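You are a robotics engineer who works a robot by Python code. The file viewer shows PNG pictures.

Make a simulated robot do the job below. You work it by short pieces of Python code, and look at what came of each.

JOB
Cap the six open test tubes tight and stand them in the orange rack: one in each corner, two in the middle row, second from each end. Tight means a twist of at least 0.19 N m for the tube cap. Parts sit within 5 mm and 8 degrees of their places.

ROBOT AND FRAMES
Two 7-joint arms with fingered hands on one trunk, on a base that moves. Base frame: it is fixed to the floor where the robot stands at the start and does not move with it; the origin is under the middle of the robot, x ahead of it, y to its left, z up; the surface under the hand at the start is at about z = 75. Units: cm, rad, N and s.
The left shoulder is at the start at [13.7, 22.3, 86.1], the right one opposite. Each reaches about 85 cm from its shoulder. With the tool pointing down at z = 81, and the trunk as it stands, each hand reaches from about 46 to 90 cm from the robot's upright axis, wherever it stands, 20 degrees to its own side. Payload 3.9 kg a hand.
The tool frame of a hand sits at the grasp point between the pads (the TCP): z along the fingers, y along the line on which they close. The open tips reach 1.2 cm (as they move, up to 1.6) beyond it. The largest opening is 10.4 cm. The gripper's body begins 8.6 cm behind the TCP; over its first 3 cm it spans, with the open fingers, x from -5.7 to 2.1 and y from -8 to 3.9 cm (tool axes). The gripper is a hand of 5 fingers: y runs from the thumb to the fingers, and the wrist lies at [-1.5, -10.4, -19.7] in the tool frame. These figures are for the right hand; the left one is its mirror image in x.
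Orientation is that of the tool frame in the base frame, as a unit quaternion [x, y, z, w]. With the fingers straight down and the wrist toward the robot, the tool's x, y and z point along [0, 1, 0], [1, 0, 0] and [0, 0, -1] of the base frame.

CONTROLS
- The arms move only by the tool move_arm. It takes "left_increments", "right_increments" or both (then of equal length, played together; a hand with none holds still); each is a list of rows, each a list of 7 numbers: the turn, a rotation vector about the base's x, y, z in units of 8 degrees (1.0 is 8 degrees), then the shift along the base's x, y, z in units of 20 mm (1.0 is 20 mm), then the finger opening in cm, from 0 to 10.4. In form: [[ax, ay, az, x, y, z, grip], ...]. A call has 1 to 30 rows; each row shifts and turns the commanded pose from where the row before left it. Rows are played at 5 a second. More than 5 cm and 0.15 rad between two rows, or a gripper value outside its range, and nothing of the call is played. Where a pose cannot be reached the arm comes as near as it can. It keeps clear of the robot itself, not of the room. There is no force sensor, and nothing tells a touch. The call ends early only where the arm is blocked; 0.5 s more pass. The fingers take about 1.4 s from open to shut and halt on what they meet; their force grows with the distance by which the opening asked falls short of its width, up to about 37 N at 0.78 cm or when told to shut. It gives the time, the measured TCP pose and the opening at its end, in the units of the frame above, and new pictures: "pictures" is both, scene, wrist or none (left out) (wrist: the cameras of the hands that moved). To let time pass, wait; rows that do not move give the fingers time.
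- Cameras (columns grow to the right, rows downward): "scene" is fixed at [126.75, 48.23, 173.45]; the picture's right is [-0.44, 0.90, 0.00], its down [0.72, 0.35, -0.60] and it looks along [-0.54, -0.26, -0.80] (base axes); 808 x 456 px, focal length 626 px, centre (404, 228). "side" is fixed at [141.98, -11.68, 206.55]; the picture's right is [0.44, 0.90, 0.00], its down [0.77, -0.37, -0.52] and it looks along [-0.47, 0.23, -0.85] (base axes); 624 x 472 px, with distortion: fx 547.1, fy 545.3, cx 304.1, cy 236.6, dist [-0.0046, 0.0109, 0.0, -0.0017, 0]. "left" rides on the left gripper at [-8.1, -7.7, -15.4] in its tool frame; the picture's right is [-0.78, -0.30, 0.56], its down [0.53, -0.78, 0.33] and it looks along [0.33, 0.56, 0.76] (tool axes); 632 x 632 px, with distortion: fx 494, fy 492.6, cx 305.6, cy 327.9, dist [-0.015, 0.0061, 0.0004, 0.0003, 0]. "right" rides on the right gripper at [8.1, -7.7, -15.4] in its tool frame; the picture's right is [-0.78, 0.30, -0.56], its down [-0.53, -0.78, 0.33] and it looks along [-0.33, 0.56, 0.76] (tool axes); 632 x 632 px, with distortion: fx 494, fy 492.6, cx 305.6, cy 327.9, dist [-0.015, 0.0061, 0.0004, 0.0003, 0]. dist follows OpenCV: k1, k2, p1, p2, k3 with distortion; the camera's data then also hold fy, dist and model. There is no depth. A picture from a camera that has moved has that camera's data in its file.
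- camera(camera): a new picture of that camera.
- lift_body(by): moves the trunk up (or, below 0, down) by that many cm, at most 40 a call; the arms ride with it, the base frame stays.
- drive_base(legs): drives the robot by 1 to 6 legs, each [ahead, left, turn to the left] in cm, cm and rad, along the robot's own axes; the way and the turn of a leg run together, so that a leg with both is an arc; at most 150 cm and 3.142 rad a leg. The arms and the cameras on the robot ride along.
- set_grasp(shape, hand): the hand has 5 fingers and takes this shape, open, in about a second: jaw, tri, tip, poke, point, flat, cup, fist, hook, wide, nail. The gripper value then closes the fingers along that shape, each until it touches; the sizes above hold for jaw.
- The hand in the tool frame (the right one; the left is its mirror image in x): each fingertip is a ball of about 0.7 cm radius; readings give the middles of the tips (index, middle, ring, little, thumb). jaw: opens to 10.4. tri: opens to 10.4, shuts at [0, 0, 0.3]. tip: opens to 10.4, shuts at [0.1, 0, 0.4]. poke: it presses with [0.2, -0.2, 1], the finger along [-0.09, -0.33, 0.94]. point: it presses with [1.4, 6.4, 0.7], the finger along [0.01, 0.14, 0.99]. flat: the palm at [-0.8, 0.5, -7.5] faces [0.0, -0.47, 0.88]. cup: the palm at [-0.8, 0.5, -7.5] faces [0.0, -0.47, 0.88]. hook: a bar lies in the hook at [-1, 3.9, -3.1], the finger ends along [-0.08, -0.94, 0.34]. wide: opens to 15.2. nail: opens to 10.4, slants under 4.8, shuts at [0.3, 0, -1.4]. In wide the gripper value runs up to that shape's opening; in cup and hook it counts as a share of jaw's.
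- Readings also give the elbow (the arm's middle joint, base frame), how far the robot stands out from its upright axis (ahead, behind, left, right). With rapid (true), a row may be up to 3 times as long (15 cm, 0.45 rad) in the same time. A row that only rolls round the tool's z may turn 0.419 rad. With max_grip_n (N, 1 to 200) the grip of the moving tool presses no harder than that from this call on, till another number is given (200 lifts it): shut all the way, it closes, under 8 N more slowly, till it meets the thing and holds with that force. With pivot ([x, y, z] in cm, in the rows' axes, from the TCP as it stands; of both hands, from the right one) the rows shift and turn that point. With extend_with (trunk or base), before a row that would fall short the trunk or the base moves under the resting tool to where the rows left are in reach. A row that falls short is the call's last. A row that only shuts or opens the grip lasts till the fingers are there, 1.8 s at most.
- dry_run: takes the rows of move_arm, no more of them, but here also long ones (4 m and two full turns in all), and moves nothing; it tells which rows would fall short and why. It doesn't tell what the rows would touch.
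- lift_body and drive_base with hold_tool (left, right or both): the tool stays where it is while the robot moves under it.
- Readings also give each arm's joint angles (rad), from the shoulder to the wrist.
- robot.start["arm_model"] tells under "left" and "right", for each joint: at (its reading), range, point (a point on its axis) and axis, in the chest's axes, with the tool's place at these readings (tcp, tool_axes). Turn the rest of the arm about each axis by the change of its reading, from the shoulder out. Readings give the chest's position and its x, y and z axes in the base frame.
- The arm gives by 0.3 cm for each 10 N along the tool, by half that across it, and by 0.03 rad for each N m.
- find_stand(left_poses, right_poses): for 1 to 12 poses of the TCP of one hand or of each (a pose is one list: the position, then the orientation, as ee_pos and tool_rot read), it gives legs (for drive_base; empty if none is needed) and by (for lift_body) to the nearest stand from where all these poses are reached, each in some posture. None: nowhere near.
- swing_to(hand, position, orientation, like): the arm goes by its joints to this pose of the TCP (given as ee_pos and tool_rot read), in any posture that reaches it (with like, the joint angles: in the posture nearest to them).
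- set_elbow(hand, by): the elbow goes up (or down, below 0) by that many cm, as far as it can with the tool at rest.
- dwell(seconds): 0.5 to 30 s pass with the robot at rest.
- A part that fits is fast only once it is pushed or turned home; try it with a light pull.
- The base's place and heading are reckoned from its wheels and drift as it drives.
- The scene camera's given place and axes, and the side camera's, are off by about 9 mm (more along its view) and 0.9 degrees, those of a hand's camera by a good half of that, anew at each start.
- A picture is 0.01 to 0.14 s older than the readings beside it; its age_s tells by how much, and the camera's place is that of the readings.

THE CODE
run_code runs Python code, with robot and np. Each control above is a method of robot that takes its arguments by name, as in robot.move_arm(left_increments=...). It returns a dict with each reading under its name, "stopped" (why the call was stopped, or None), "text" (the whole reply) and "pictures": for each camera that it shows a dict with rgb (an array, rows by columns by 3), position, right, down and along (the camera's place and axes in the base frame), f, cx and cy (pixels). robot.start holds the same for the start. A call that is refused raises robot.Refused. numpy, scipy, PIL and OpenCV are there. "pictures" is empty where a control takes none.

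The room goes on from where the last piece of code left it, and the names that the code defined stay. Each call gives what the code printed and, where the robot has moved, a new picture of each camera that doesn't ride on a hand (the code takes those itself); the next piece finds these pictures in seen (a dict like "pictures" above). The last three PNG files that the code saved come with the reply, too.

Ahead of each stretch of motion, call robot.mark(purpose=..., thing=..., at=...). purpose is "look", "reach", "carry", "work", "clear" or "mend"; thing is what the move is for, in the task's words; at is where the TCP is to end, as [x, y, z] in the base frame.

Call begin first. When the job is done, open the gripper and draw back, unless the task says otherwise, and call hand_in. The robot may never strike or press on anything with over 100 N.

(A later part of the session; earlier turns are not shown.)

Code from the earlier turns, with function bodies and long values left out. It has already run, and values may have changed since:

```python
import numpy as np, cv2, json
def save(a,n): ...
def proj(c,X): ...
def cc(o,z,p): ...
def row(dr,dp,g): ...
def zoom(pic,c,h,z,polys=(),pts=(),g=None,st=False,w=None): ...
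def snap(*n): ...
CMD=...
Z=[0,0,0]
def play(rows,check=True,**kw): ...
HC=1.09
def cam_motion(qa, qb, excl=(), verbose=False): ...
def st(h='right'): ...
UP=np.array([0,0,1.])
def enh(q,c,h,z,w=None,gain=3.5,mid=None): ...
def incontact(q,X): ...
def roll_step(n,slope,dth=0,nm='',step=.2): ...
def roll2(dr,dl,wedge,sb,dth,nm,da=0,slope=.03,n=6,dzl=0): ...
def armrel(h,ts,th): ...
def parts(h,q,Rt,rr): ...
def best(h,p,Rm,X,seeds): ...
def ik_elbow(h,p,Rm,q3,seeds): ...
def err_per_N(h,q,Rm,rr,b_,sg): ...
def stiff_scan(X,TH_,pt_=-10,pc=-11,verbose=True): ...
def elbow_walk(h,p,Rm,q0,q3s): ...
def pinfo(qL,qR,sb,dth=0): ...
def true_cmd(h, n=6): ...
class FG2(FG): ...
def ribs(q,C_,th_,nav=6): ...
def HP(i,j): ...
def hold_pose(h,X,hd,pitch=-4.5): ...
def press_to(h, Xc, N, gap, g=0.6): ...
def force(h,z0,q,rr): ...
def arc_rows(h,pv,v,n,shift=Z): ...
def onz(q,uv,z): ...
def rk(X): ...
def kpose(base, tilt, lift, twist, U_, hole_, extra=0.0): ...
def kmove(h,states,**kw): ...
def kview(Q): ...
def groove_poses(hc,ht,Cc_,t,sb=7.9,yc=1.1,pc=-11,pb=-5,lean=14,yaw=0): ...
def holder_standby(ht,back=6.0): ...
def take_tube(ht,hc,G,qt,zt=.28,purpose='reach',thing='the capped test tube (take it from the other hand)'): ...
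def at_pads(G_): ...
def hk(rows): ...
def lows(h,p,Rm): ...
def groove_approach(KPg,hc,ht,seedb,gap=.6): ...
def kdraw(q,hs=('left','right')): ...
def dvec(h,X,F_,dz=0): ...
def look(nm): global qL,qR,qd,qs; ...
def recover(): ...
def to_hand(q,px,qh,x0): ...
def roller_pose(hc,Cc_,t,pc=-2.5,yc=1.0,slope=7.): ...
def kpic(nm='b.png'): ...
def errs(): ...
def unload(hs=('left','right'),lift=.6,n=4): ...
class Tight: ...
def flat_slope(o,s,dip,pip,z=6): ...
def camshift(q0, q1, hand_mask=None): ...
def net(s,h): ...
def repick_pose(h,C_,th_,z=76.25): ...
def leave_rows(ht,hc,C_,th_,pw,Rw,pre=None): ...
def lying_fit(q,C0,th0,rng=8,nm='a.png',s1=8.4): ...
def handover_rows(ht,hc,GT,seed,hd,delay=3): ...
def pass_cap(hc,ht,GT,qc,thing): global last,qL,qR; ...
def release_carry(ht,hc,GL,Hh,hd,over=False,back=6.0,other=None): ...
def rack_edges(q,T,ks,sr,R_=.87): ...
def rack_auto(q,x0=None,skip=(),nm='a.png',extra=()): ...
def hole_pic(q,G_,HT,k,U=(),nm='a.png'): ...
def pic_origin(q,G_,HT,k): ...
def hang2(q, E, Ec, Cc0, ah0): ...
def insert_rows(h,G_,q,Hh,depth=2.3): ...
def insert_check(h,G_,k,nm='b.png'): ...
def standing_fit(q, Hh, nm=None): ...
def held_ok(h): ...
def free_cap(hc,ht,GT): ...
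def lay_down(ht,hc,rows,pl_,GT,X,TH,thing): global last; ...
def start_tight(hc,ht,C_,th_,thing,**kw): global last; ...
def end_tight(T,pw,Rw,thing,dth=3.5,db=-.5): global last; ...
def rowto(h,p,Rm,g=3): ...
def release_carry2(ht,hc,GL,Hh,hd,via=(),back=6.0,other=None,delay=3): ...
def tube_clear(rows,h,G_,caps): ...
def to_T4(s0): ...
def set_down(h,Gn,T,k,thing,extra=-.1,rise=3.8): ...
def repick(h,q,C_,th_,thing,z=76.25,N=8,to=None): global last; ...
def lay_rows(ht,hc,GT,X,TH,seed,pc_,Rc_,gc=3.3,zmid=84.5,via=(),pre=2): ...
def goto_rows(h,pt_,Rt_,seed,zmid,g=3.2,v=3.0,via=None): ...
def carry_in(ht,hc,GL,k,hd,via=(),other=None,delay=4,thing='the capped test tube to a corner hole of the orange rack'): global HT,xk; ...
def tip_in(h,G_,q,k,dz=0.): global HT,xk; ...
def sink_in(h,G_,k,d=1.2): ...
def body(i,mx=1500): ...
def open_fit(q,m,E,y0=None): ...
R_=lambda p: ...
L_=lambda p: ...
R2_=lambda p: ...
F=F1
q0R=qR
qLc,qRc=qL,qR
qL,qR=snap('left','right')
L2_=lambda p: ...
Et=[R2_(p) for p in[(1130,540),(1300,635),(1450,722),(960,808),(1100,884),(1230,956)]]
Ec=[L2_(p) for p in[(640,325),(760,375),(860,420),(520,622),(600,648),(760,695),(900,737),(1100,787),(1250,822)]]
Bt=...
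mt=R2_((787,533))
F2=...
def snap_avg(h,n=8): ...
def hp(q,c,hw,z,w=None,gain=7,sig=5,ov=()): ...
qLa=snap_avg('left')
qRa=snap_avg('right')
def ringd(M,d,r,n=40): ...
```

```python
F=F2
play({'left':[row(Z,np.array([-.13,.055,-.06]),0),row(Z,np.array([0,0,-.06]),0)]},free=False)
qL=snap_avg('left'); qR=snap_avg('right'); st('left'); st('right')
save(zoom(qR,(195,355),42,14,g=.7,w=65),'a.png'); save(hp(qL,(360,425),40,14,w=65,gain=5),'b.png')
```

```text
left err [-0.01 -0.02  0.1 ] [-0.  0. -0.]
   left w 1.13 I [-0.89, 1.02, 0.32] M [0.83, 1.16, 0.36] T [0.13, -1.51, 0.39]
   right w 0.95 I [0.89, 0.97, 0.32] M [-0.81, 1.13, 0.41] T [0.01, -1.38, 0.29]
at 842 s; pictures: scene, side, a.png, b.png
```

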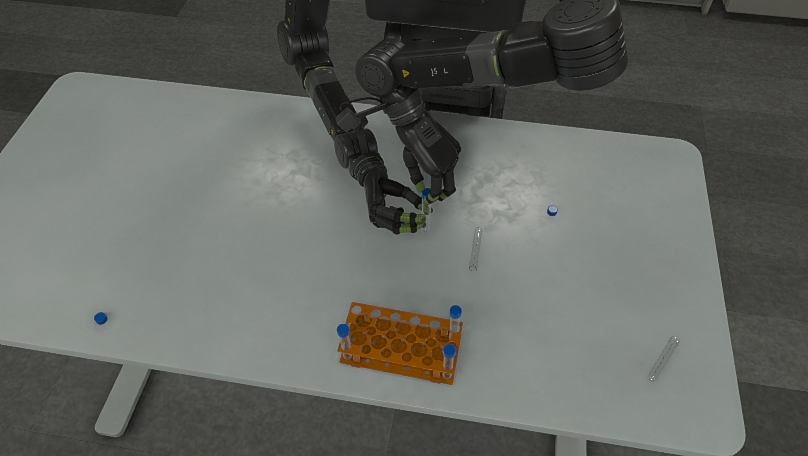

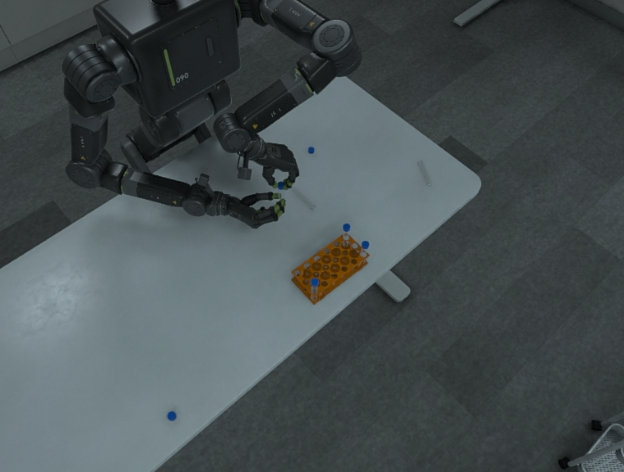

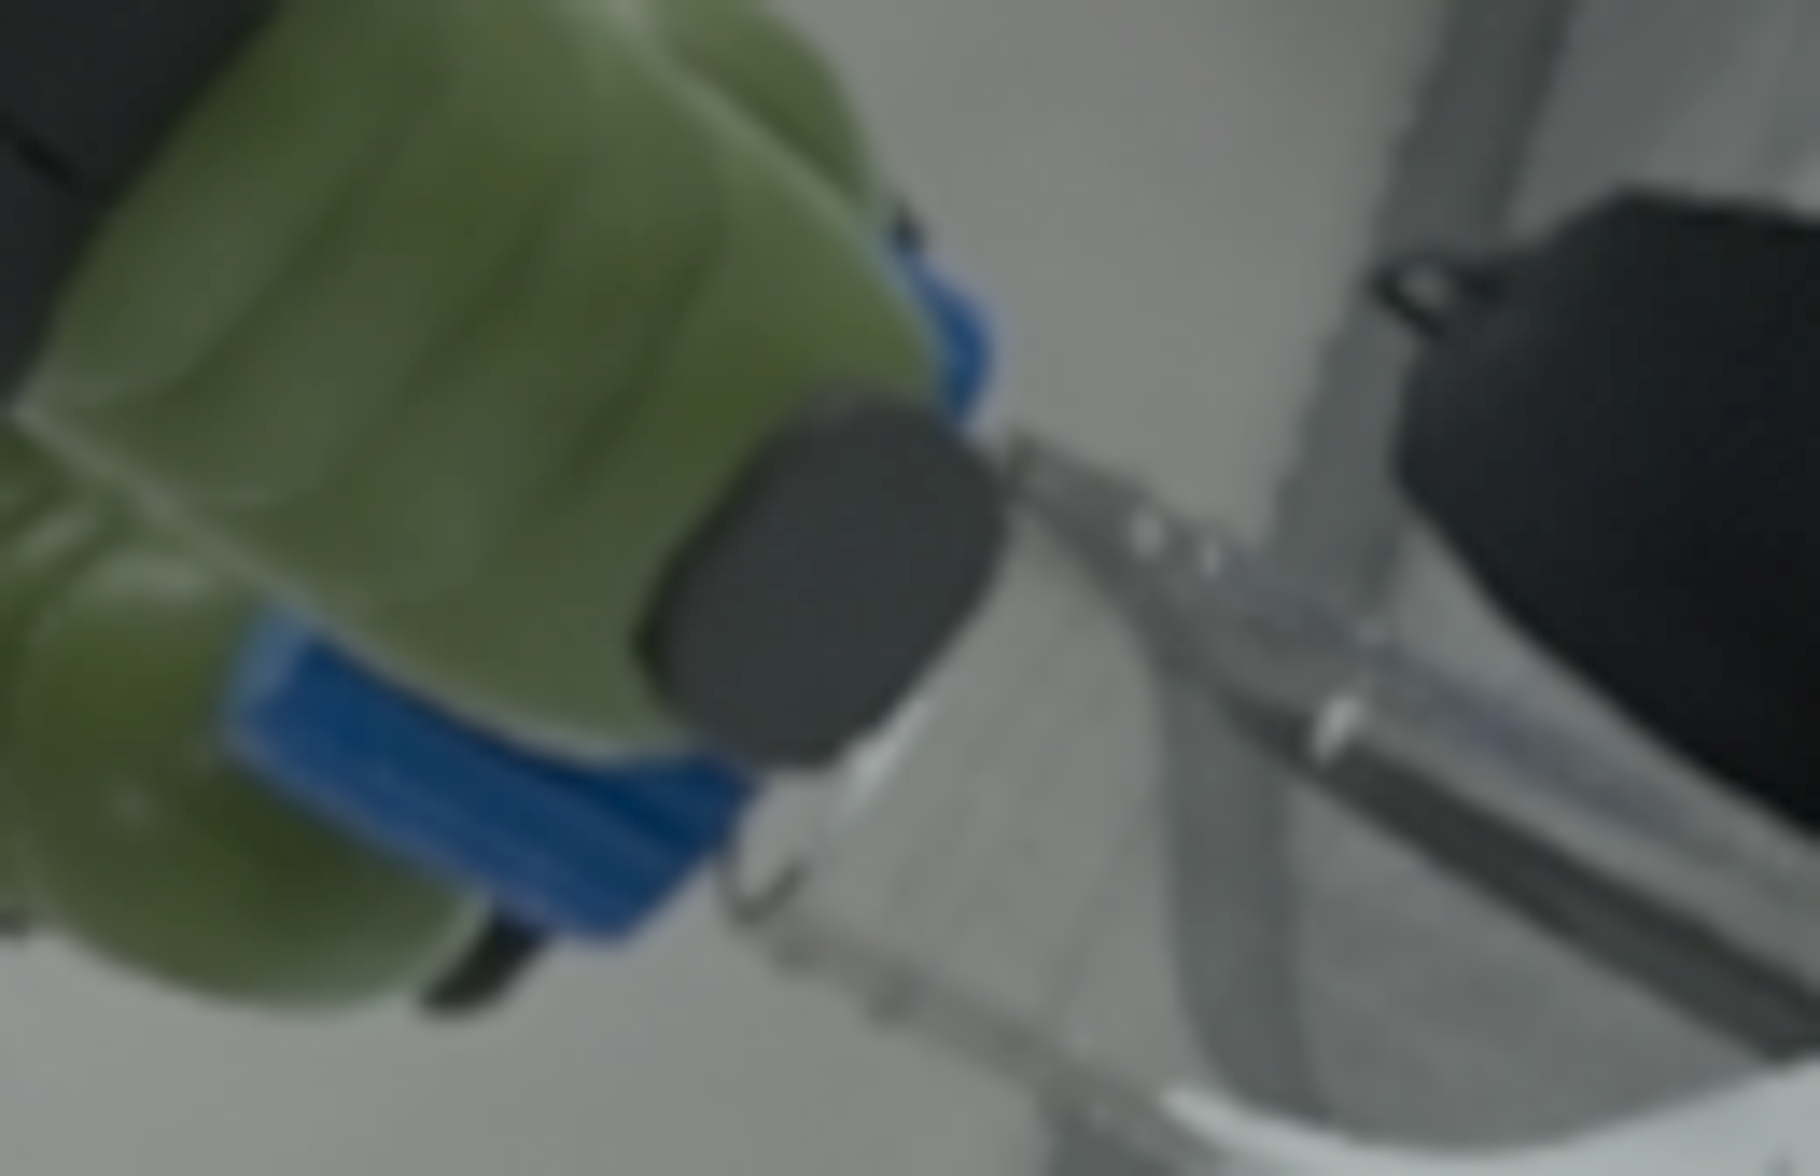

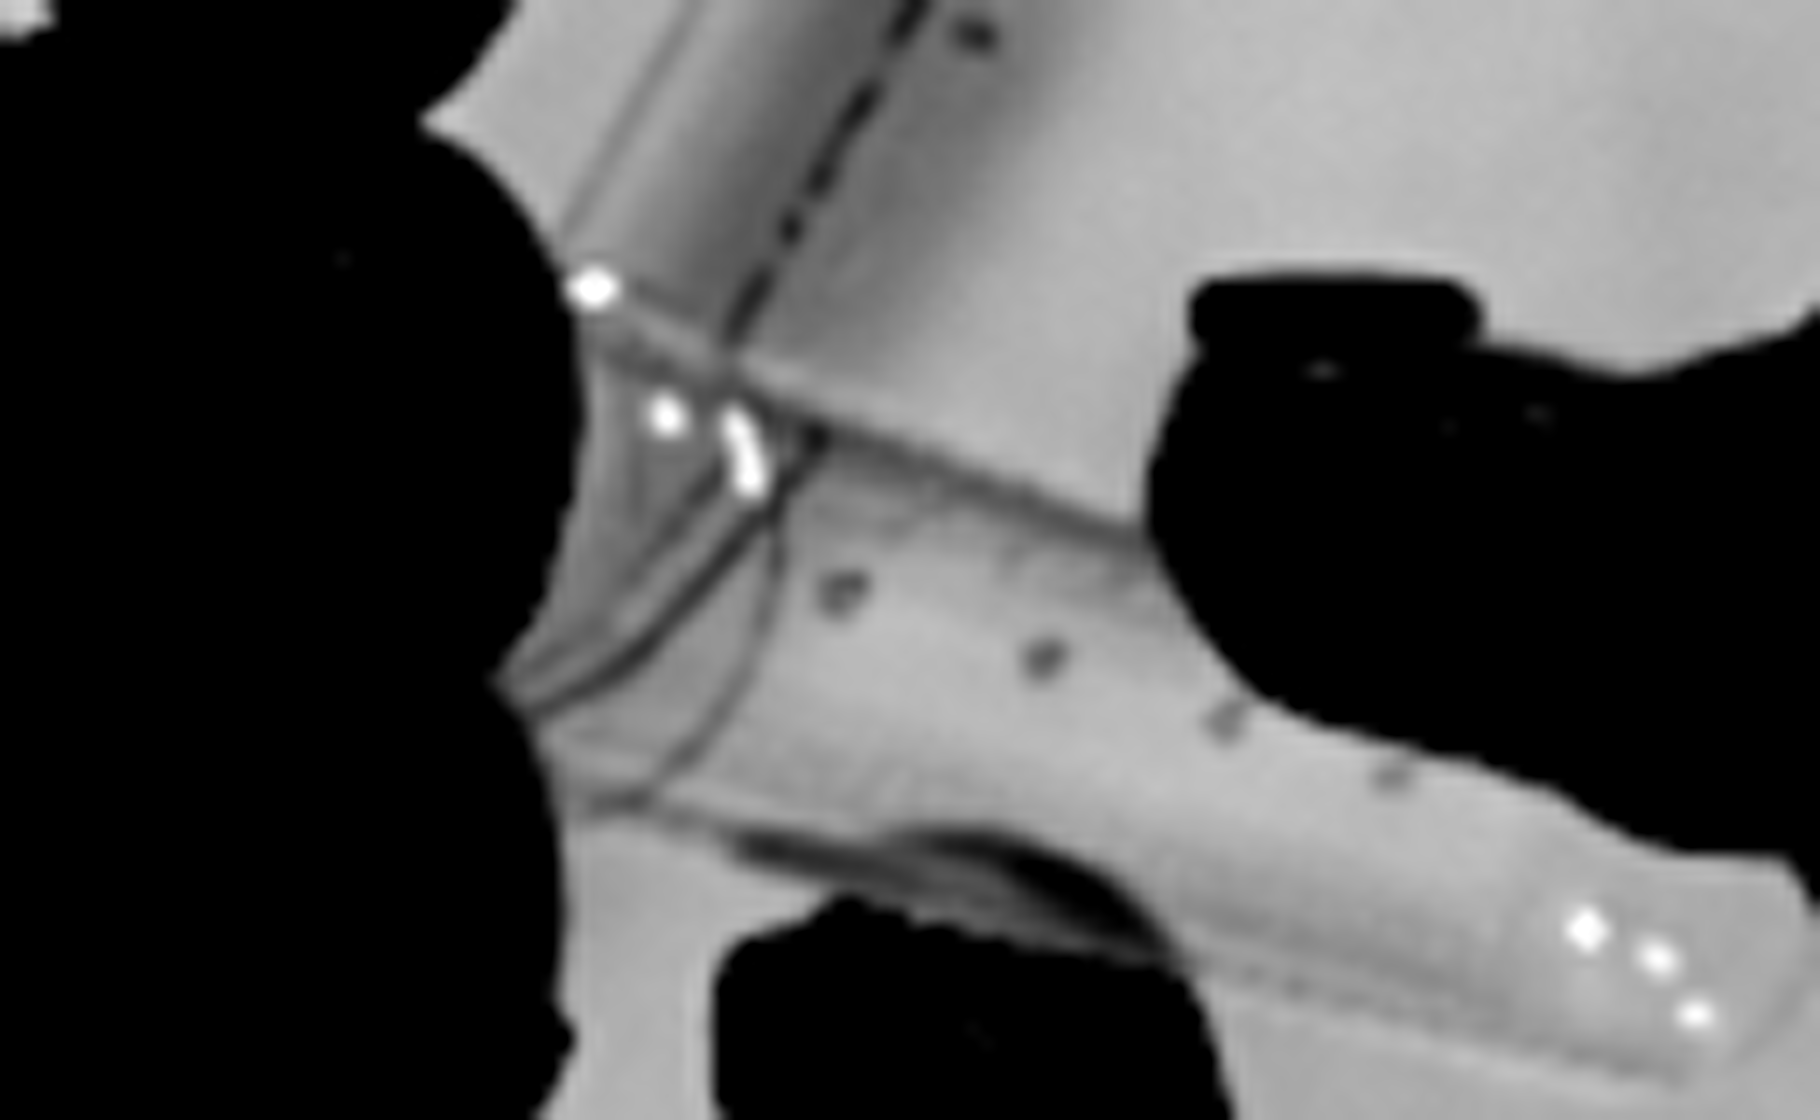

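```python
R3_=lambda p:cc((130,313),14,p); L3_=lambda p:cc((295,385),14,p)
Ec=[L3_(p) for p in[(834,418),(1004,480),(1124,525),(677,832),(757,858),(1247,985),(1497,1050),(1677,1090)]]
Bt=[R3_(p) for p in[(995,335),(615,942),(220,735),(930,270),(330,815),(450,885),(975,410),(755,790),(690,875),(262,612)]]
mt=R3_((877,680))
F3=pair3(qR,qL,mt,Et,Ec,M0=F['M'],d0=F['d'],dprior=.02,Cc0=F['Cc'],cprior=.12,Bt=Bt,aprior=.08,Mp=(.15,.15,.2),r0=.73,rs=.01)
```

```text
mouth [63.64 21.85 91.63] d [-0.03 -0.    1.  ] | in hand [ 5.1  -0.28  0.72] [ 1.   -0.04  0.01] 
cap [63.7  21.99 92.42] a [0.01 0.   1.  ] [0.02 0.03] | in hand [0.13 0.14 0.75] [ 0.    0.01 -1.  ] 
offset [ 0.09 -0.13  0.01 -0.   -0.   -0.    0.19 -0.08  0.72] rel sd [0.02 0.04 0.03] cost 12.8/87
rim gap 0.24 lateral [0.07 0.14 0.  ] tilt deg 2.0
at 842 s; pictures: a.png
```

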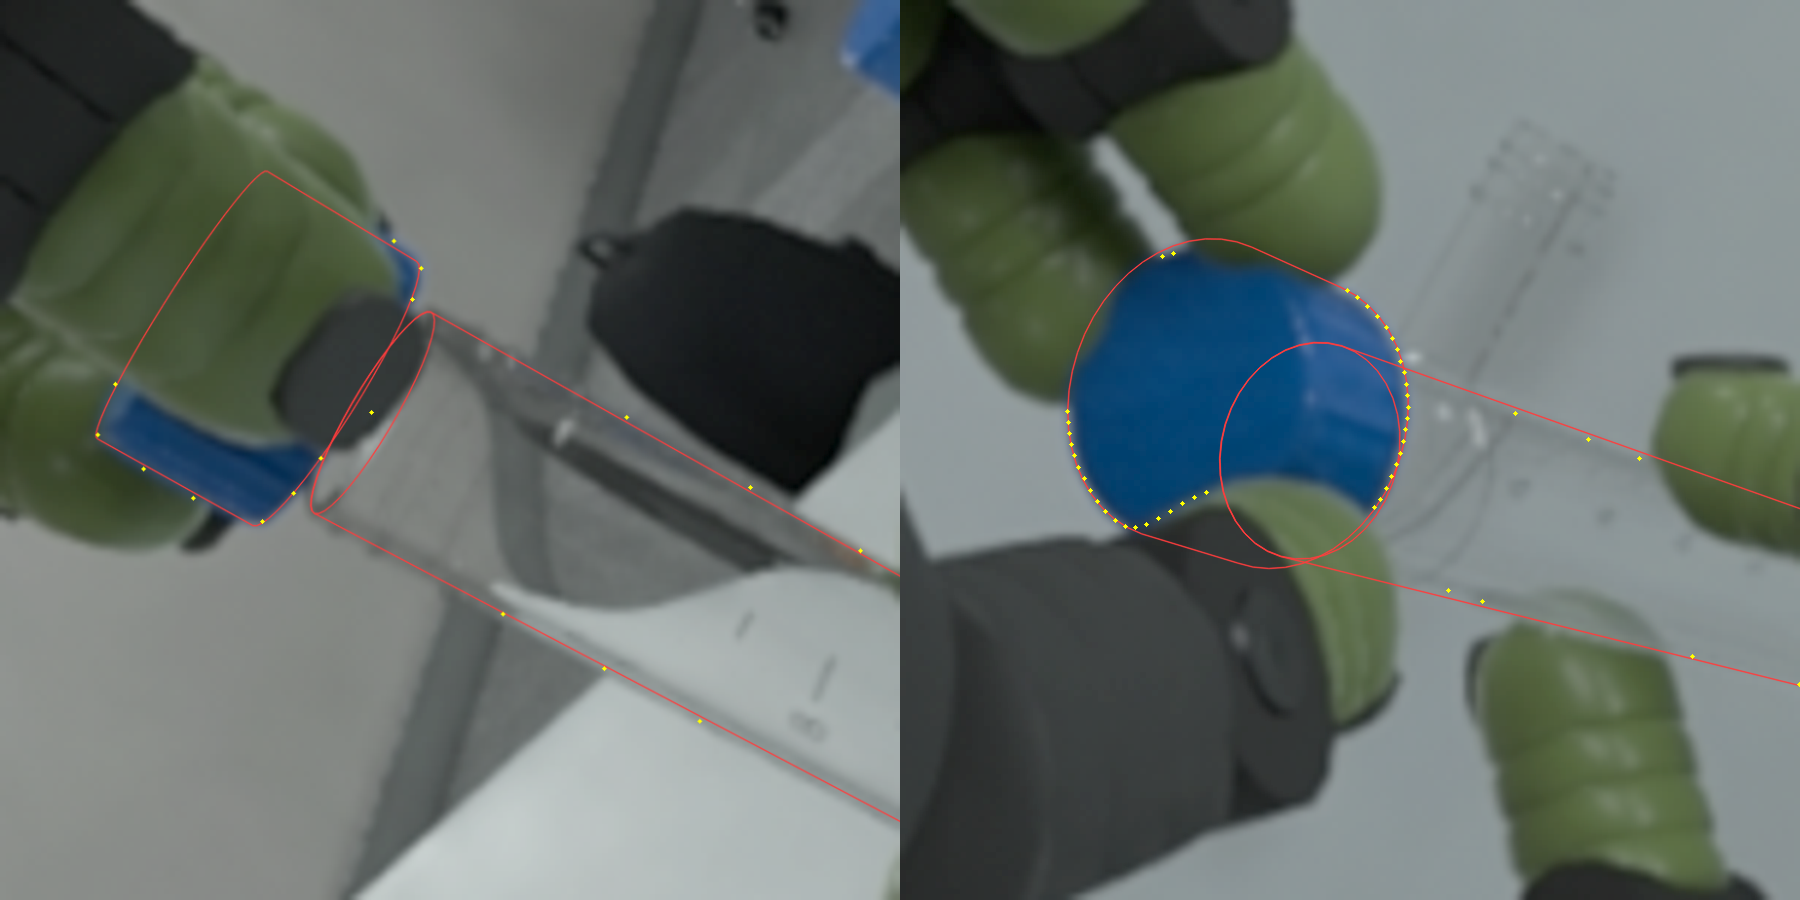

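```python
F=F3
play({'left':[row(Z,np.array([-.04,-.08,-.08]),0),row(Z,np.array([-.03,-.06,-.08]),0)]},free=False)
qL=snap_avg('left'); qR=snap_avg('right'); st('left'); st('right')
save(zoom(qR,(195,355),42,14,g=.7,w=65),'a.png'); save(hp(qL,(360,425),40,14,w=65,gain=5),'b.png')
```

```text
left err [0.04 0.03 0.04] [-0.  0. -0.]
   left w 1.13 I [-0.89, 1.02, 0.32] M [0.83, 1.16, 0.36] T [0.13, -1.51, 0.39]
   right w 0.95 I [0.89, 0.97, 0.32] M [-0.81, 1.13, 0.41] T [0.01, -1.38, 0.29]
at 842 s; pictures: scene, side, a.png, b.png
```

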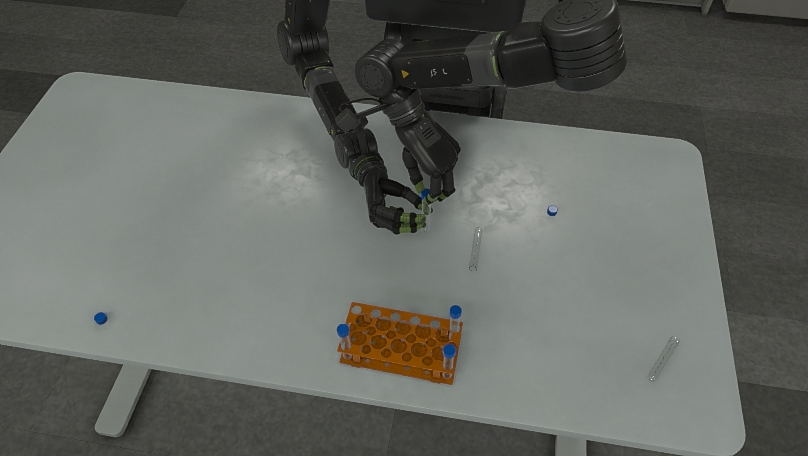

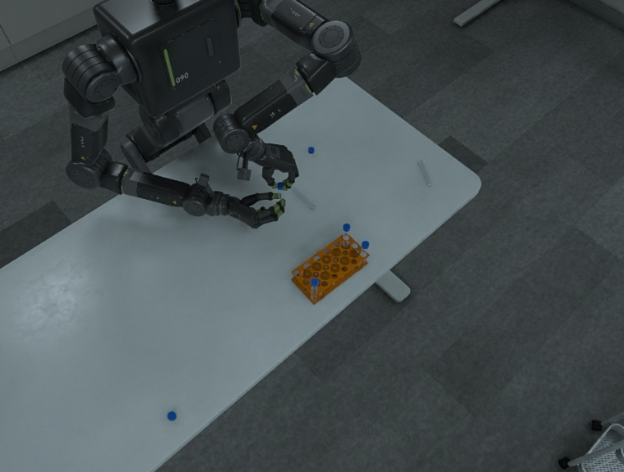

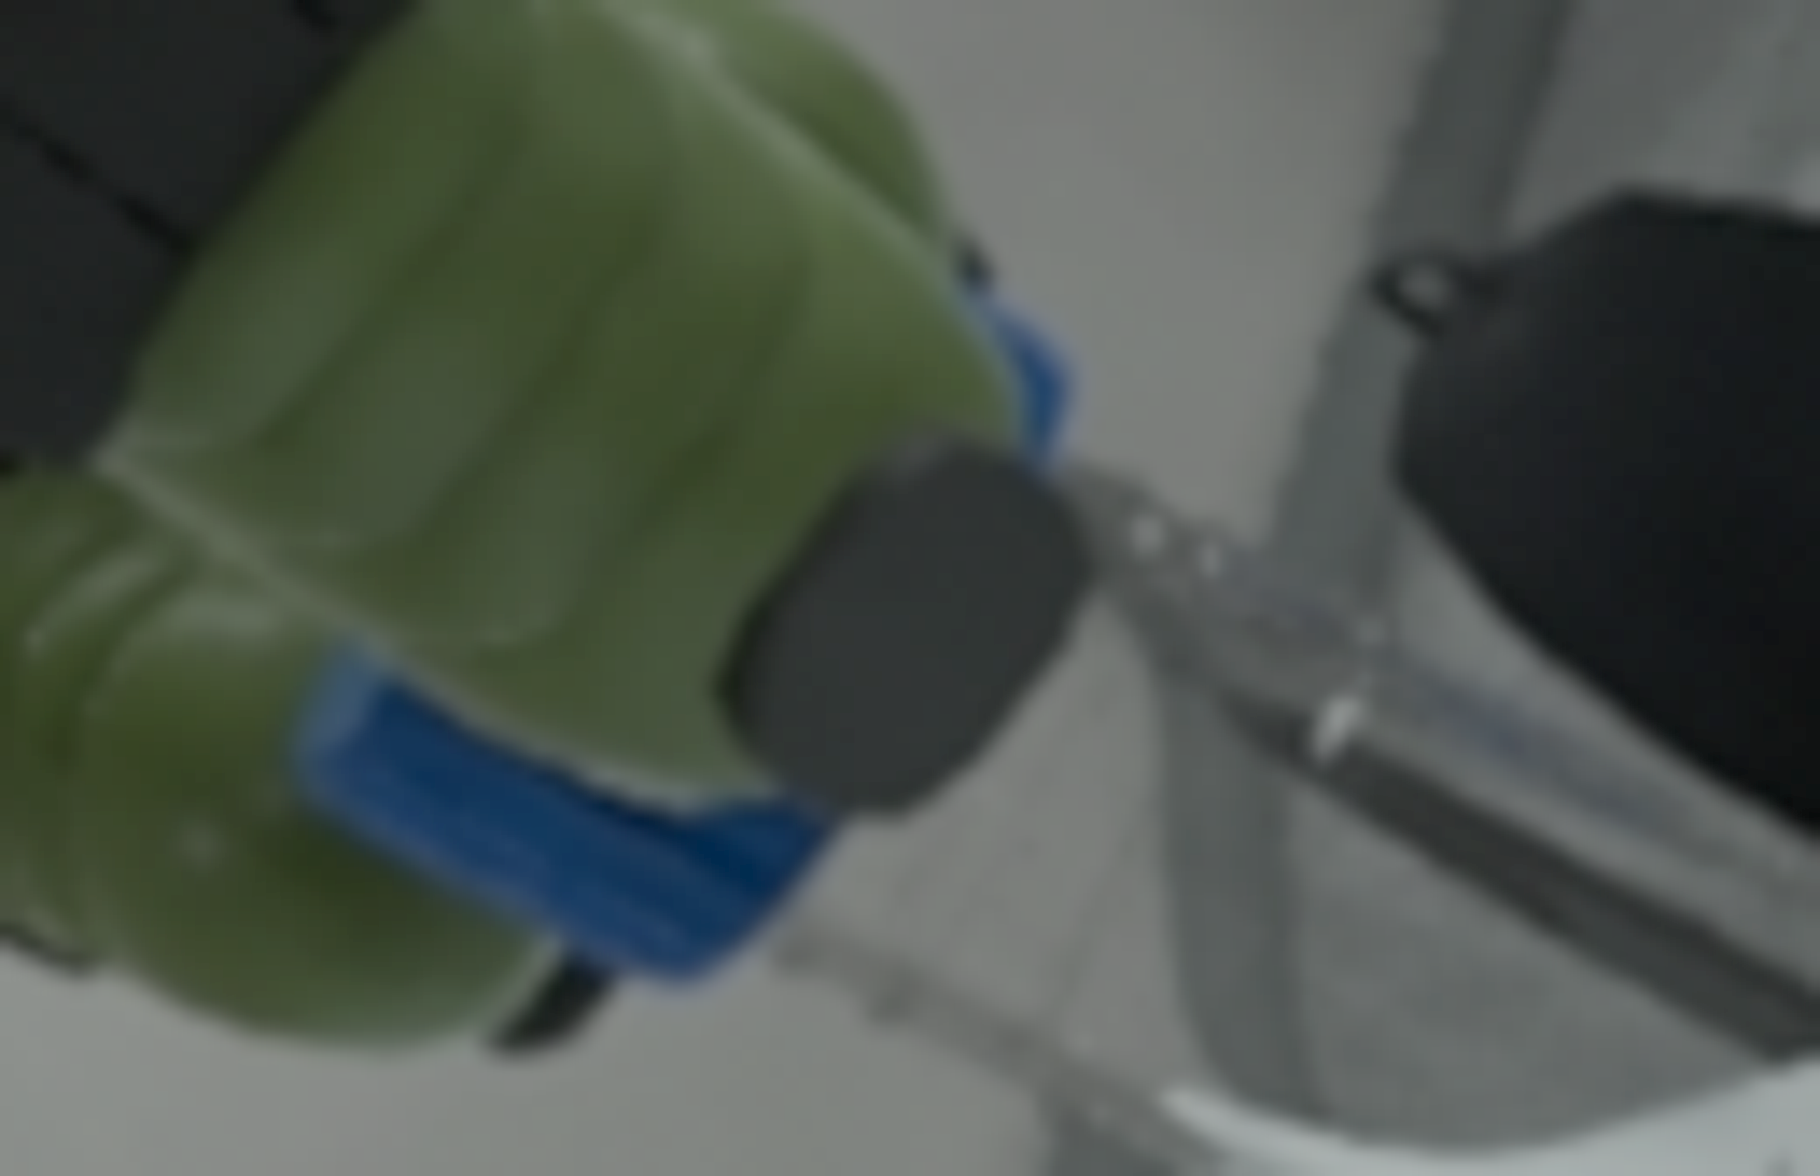

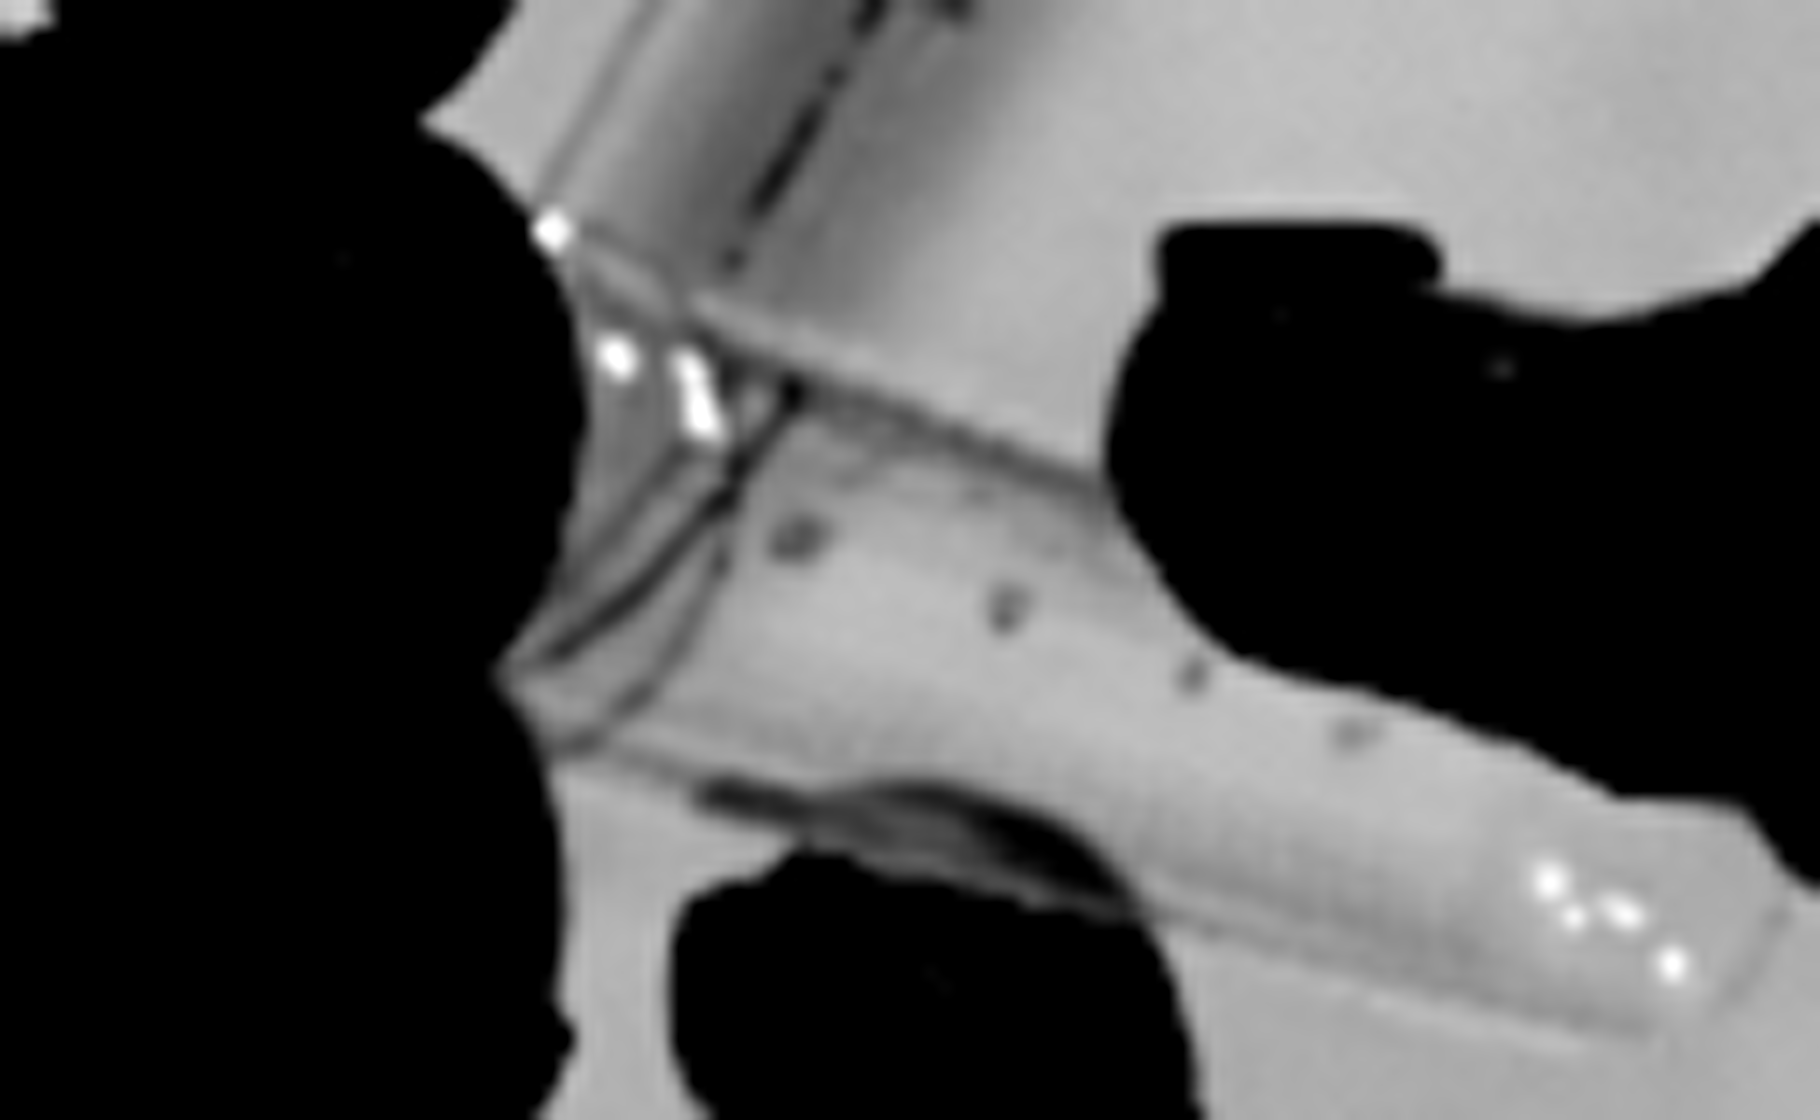

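```python
Ec=[e_+np.array([-42,-52])/14 for e_ in Ec]; Bt=[b_+np.array([77,40])/14 for b_ in Bt]
F4=pair3(qR,qL,mt,Et,Ec,M0=F['M'],d0=F['d'],dprior=.02,Cc0=F['Cc'],cprior=.06,Bt=Bt,aprior=.05,Mp=(.1,.1,.1),r0=.73,rs=.01)
def lat_of(F): e=F['C']-F['a']*HC/2-F['M']; g=e@F['d']; return e-g*F['d'],g
l_,g_=lat_of(F4)
if np.linalg.norm(l_)<.055:
    F=F4; q0R=qR
    robot.mark(purpose='carry',thing='fourth cap onto the tube',at=[float(v) for v in CMD['left'][0]-F['d']*.8])
    play({'left':[row(Z,-F['d']*.1-l_*.7,0),row(Z,-F['d']*.1,0),row(Z,-F['d']*.12,0)]},free=False)
    qL=snap_avg('left',4); qR=snap_avg('right',4); print(cam_motion(q0R,qR)); save(zoom(qR,(195,355),42,14,g=.7,w=65),'b.png')
```

```text
mouth [63.62 21.82 91.63] d [-0.03 -0.01  1.  ] | in hand [ 5.1  -0.29  0.7 ] [ 1.   -0.04  0.01] 
cap [63.64 21.85 92.22] a [0.01 0.01 1.  ] [0.02 0.03] | in hand [0.12 0.14 0.75] [ 0.    0.02 -1.  ] 
offset [ 0.12 -0.11  0.05 -0.   -0.   -0.    0.13 -0.1   0.72] rel sd [0.02 0.04 0.03] cost 13.5/88
rim gap 0.04 lateral [0.02 0.02 0.  ] tilt deg 2.4
   left err [0.03 0.12 0.15] [-0.  0. -0.]
[-1.16  0.4   0.21 -0.04 -0.17 -0.75]
at 843 s; pictures: scene, side, a.png, b.png
```

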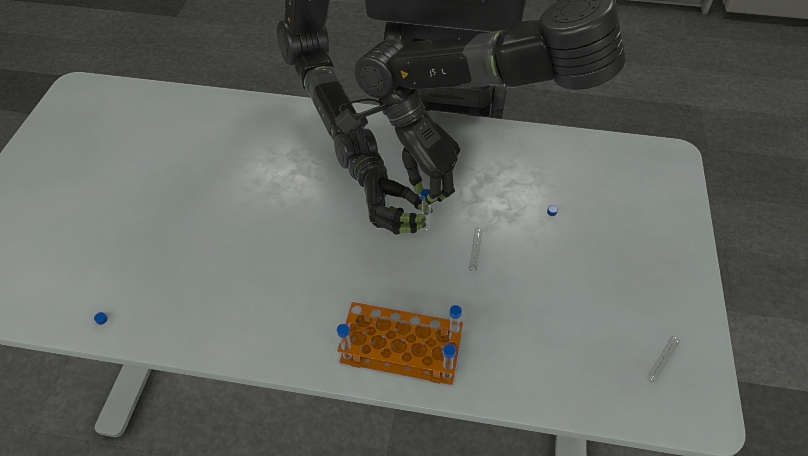

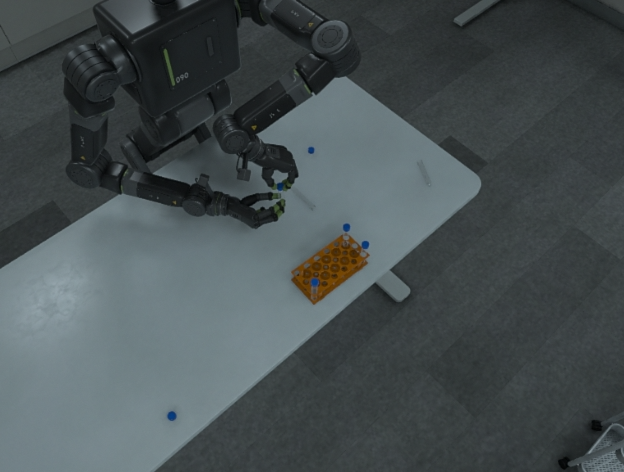

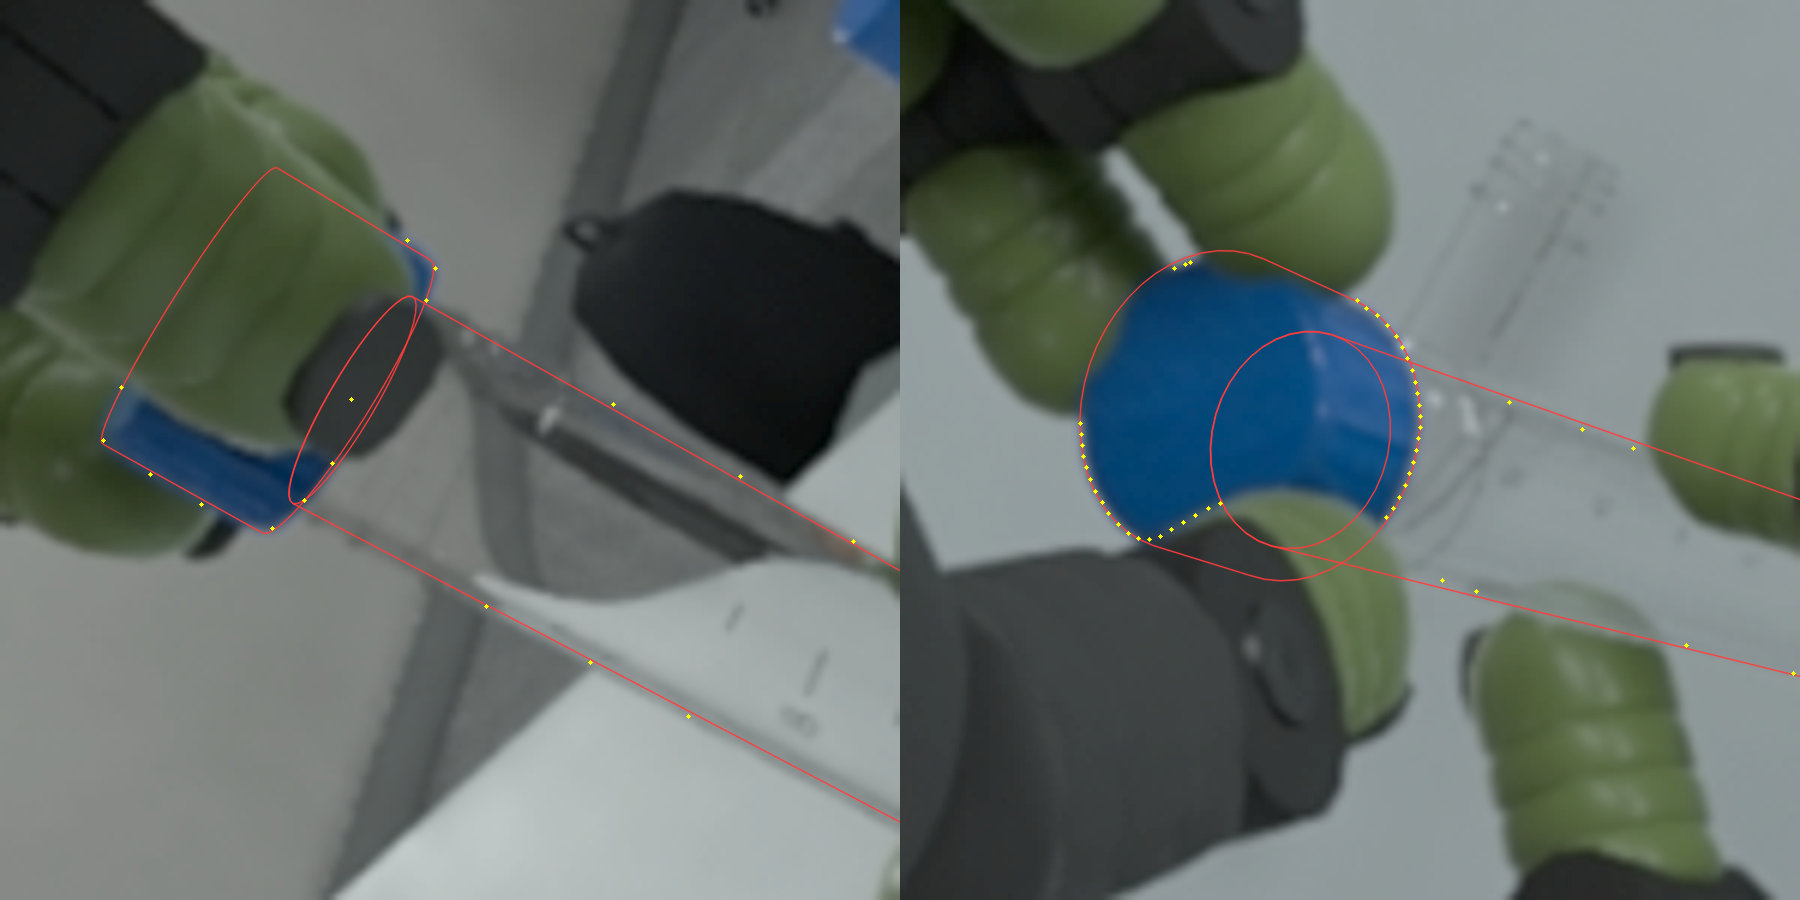

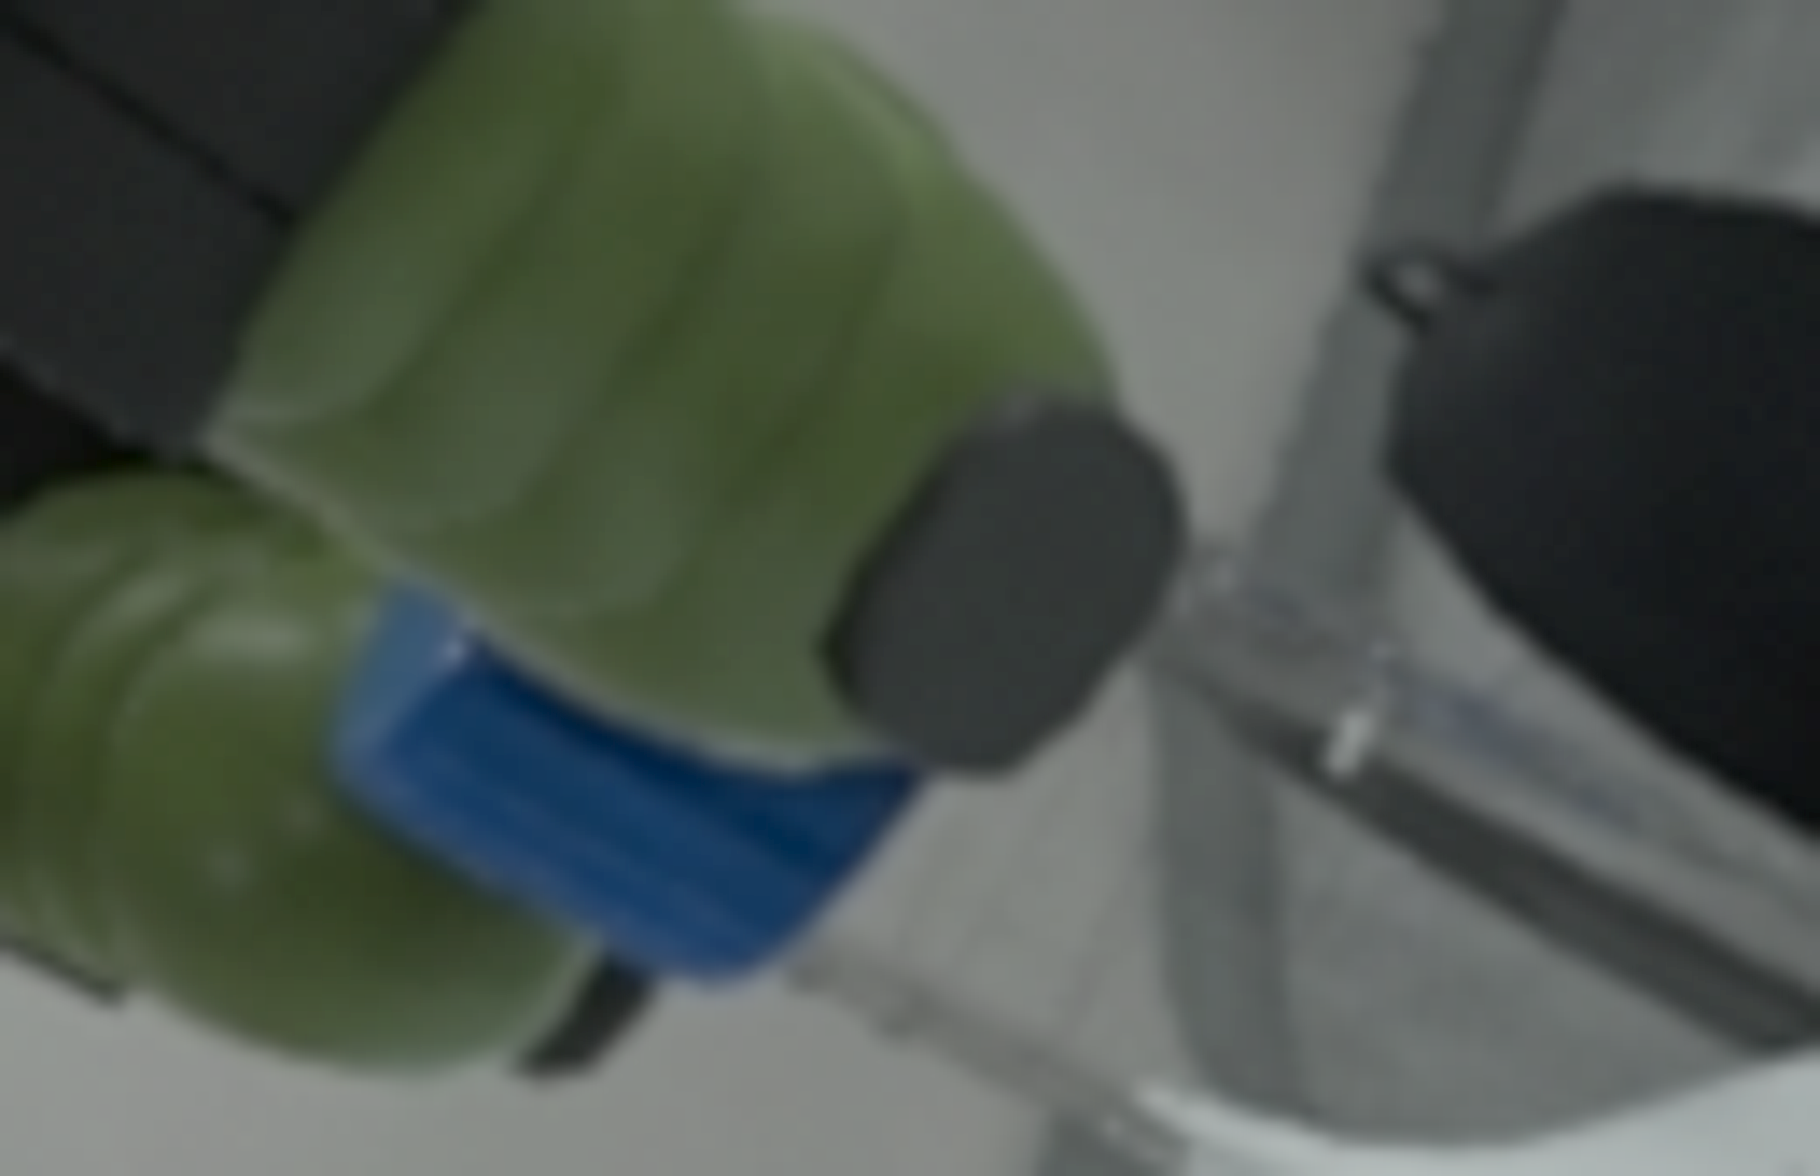

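```python
st('left'); st('right'); qL=snap_avg('left',10); qR=snap_avg('right',10)
save(hp(qL,(360,425),40,14,w=65,gain=5),'b.png')
save(zoom(qL,(325,415),45,12,g=.6,w=65),'a.png')
```

```text
left w 1.1 I [-0.89, 1.15, 0.41] M [0.95, 1.07, 0.31] T [-0.17, -1.53, 0.29]
   right w 0.95 I [0.89, 0.97, 0.32] M [-0.81, 1.13, 0.41] T [0.01, -1.38, 0.29]
at 843 s; pictures: b.png, a.png
```

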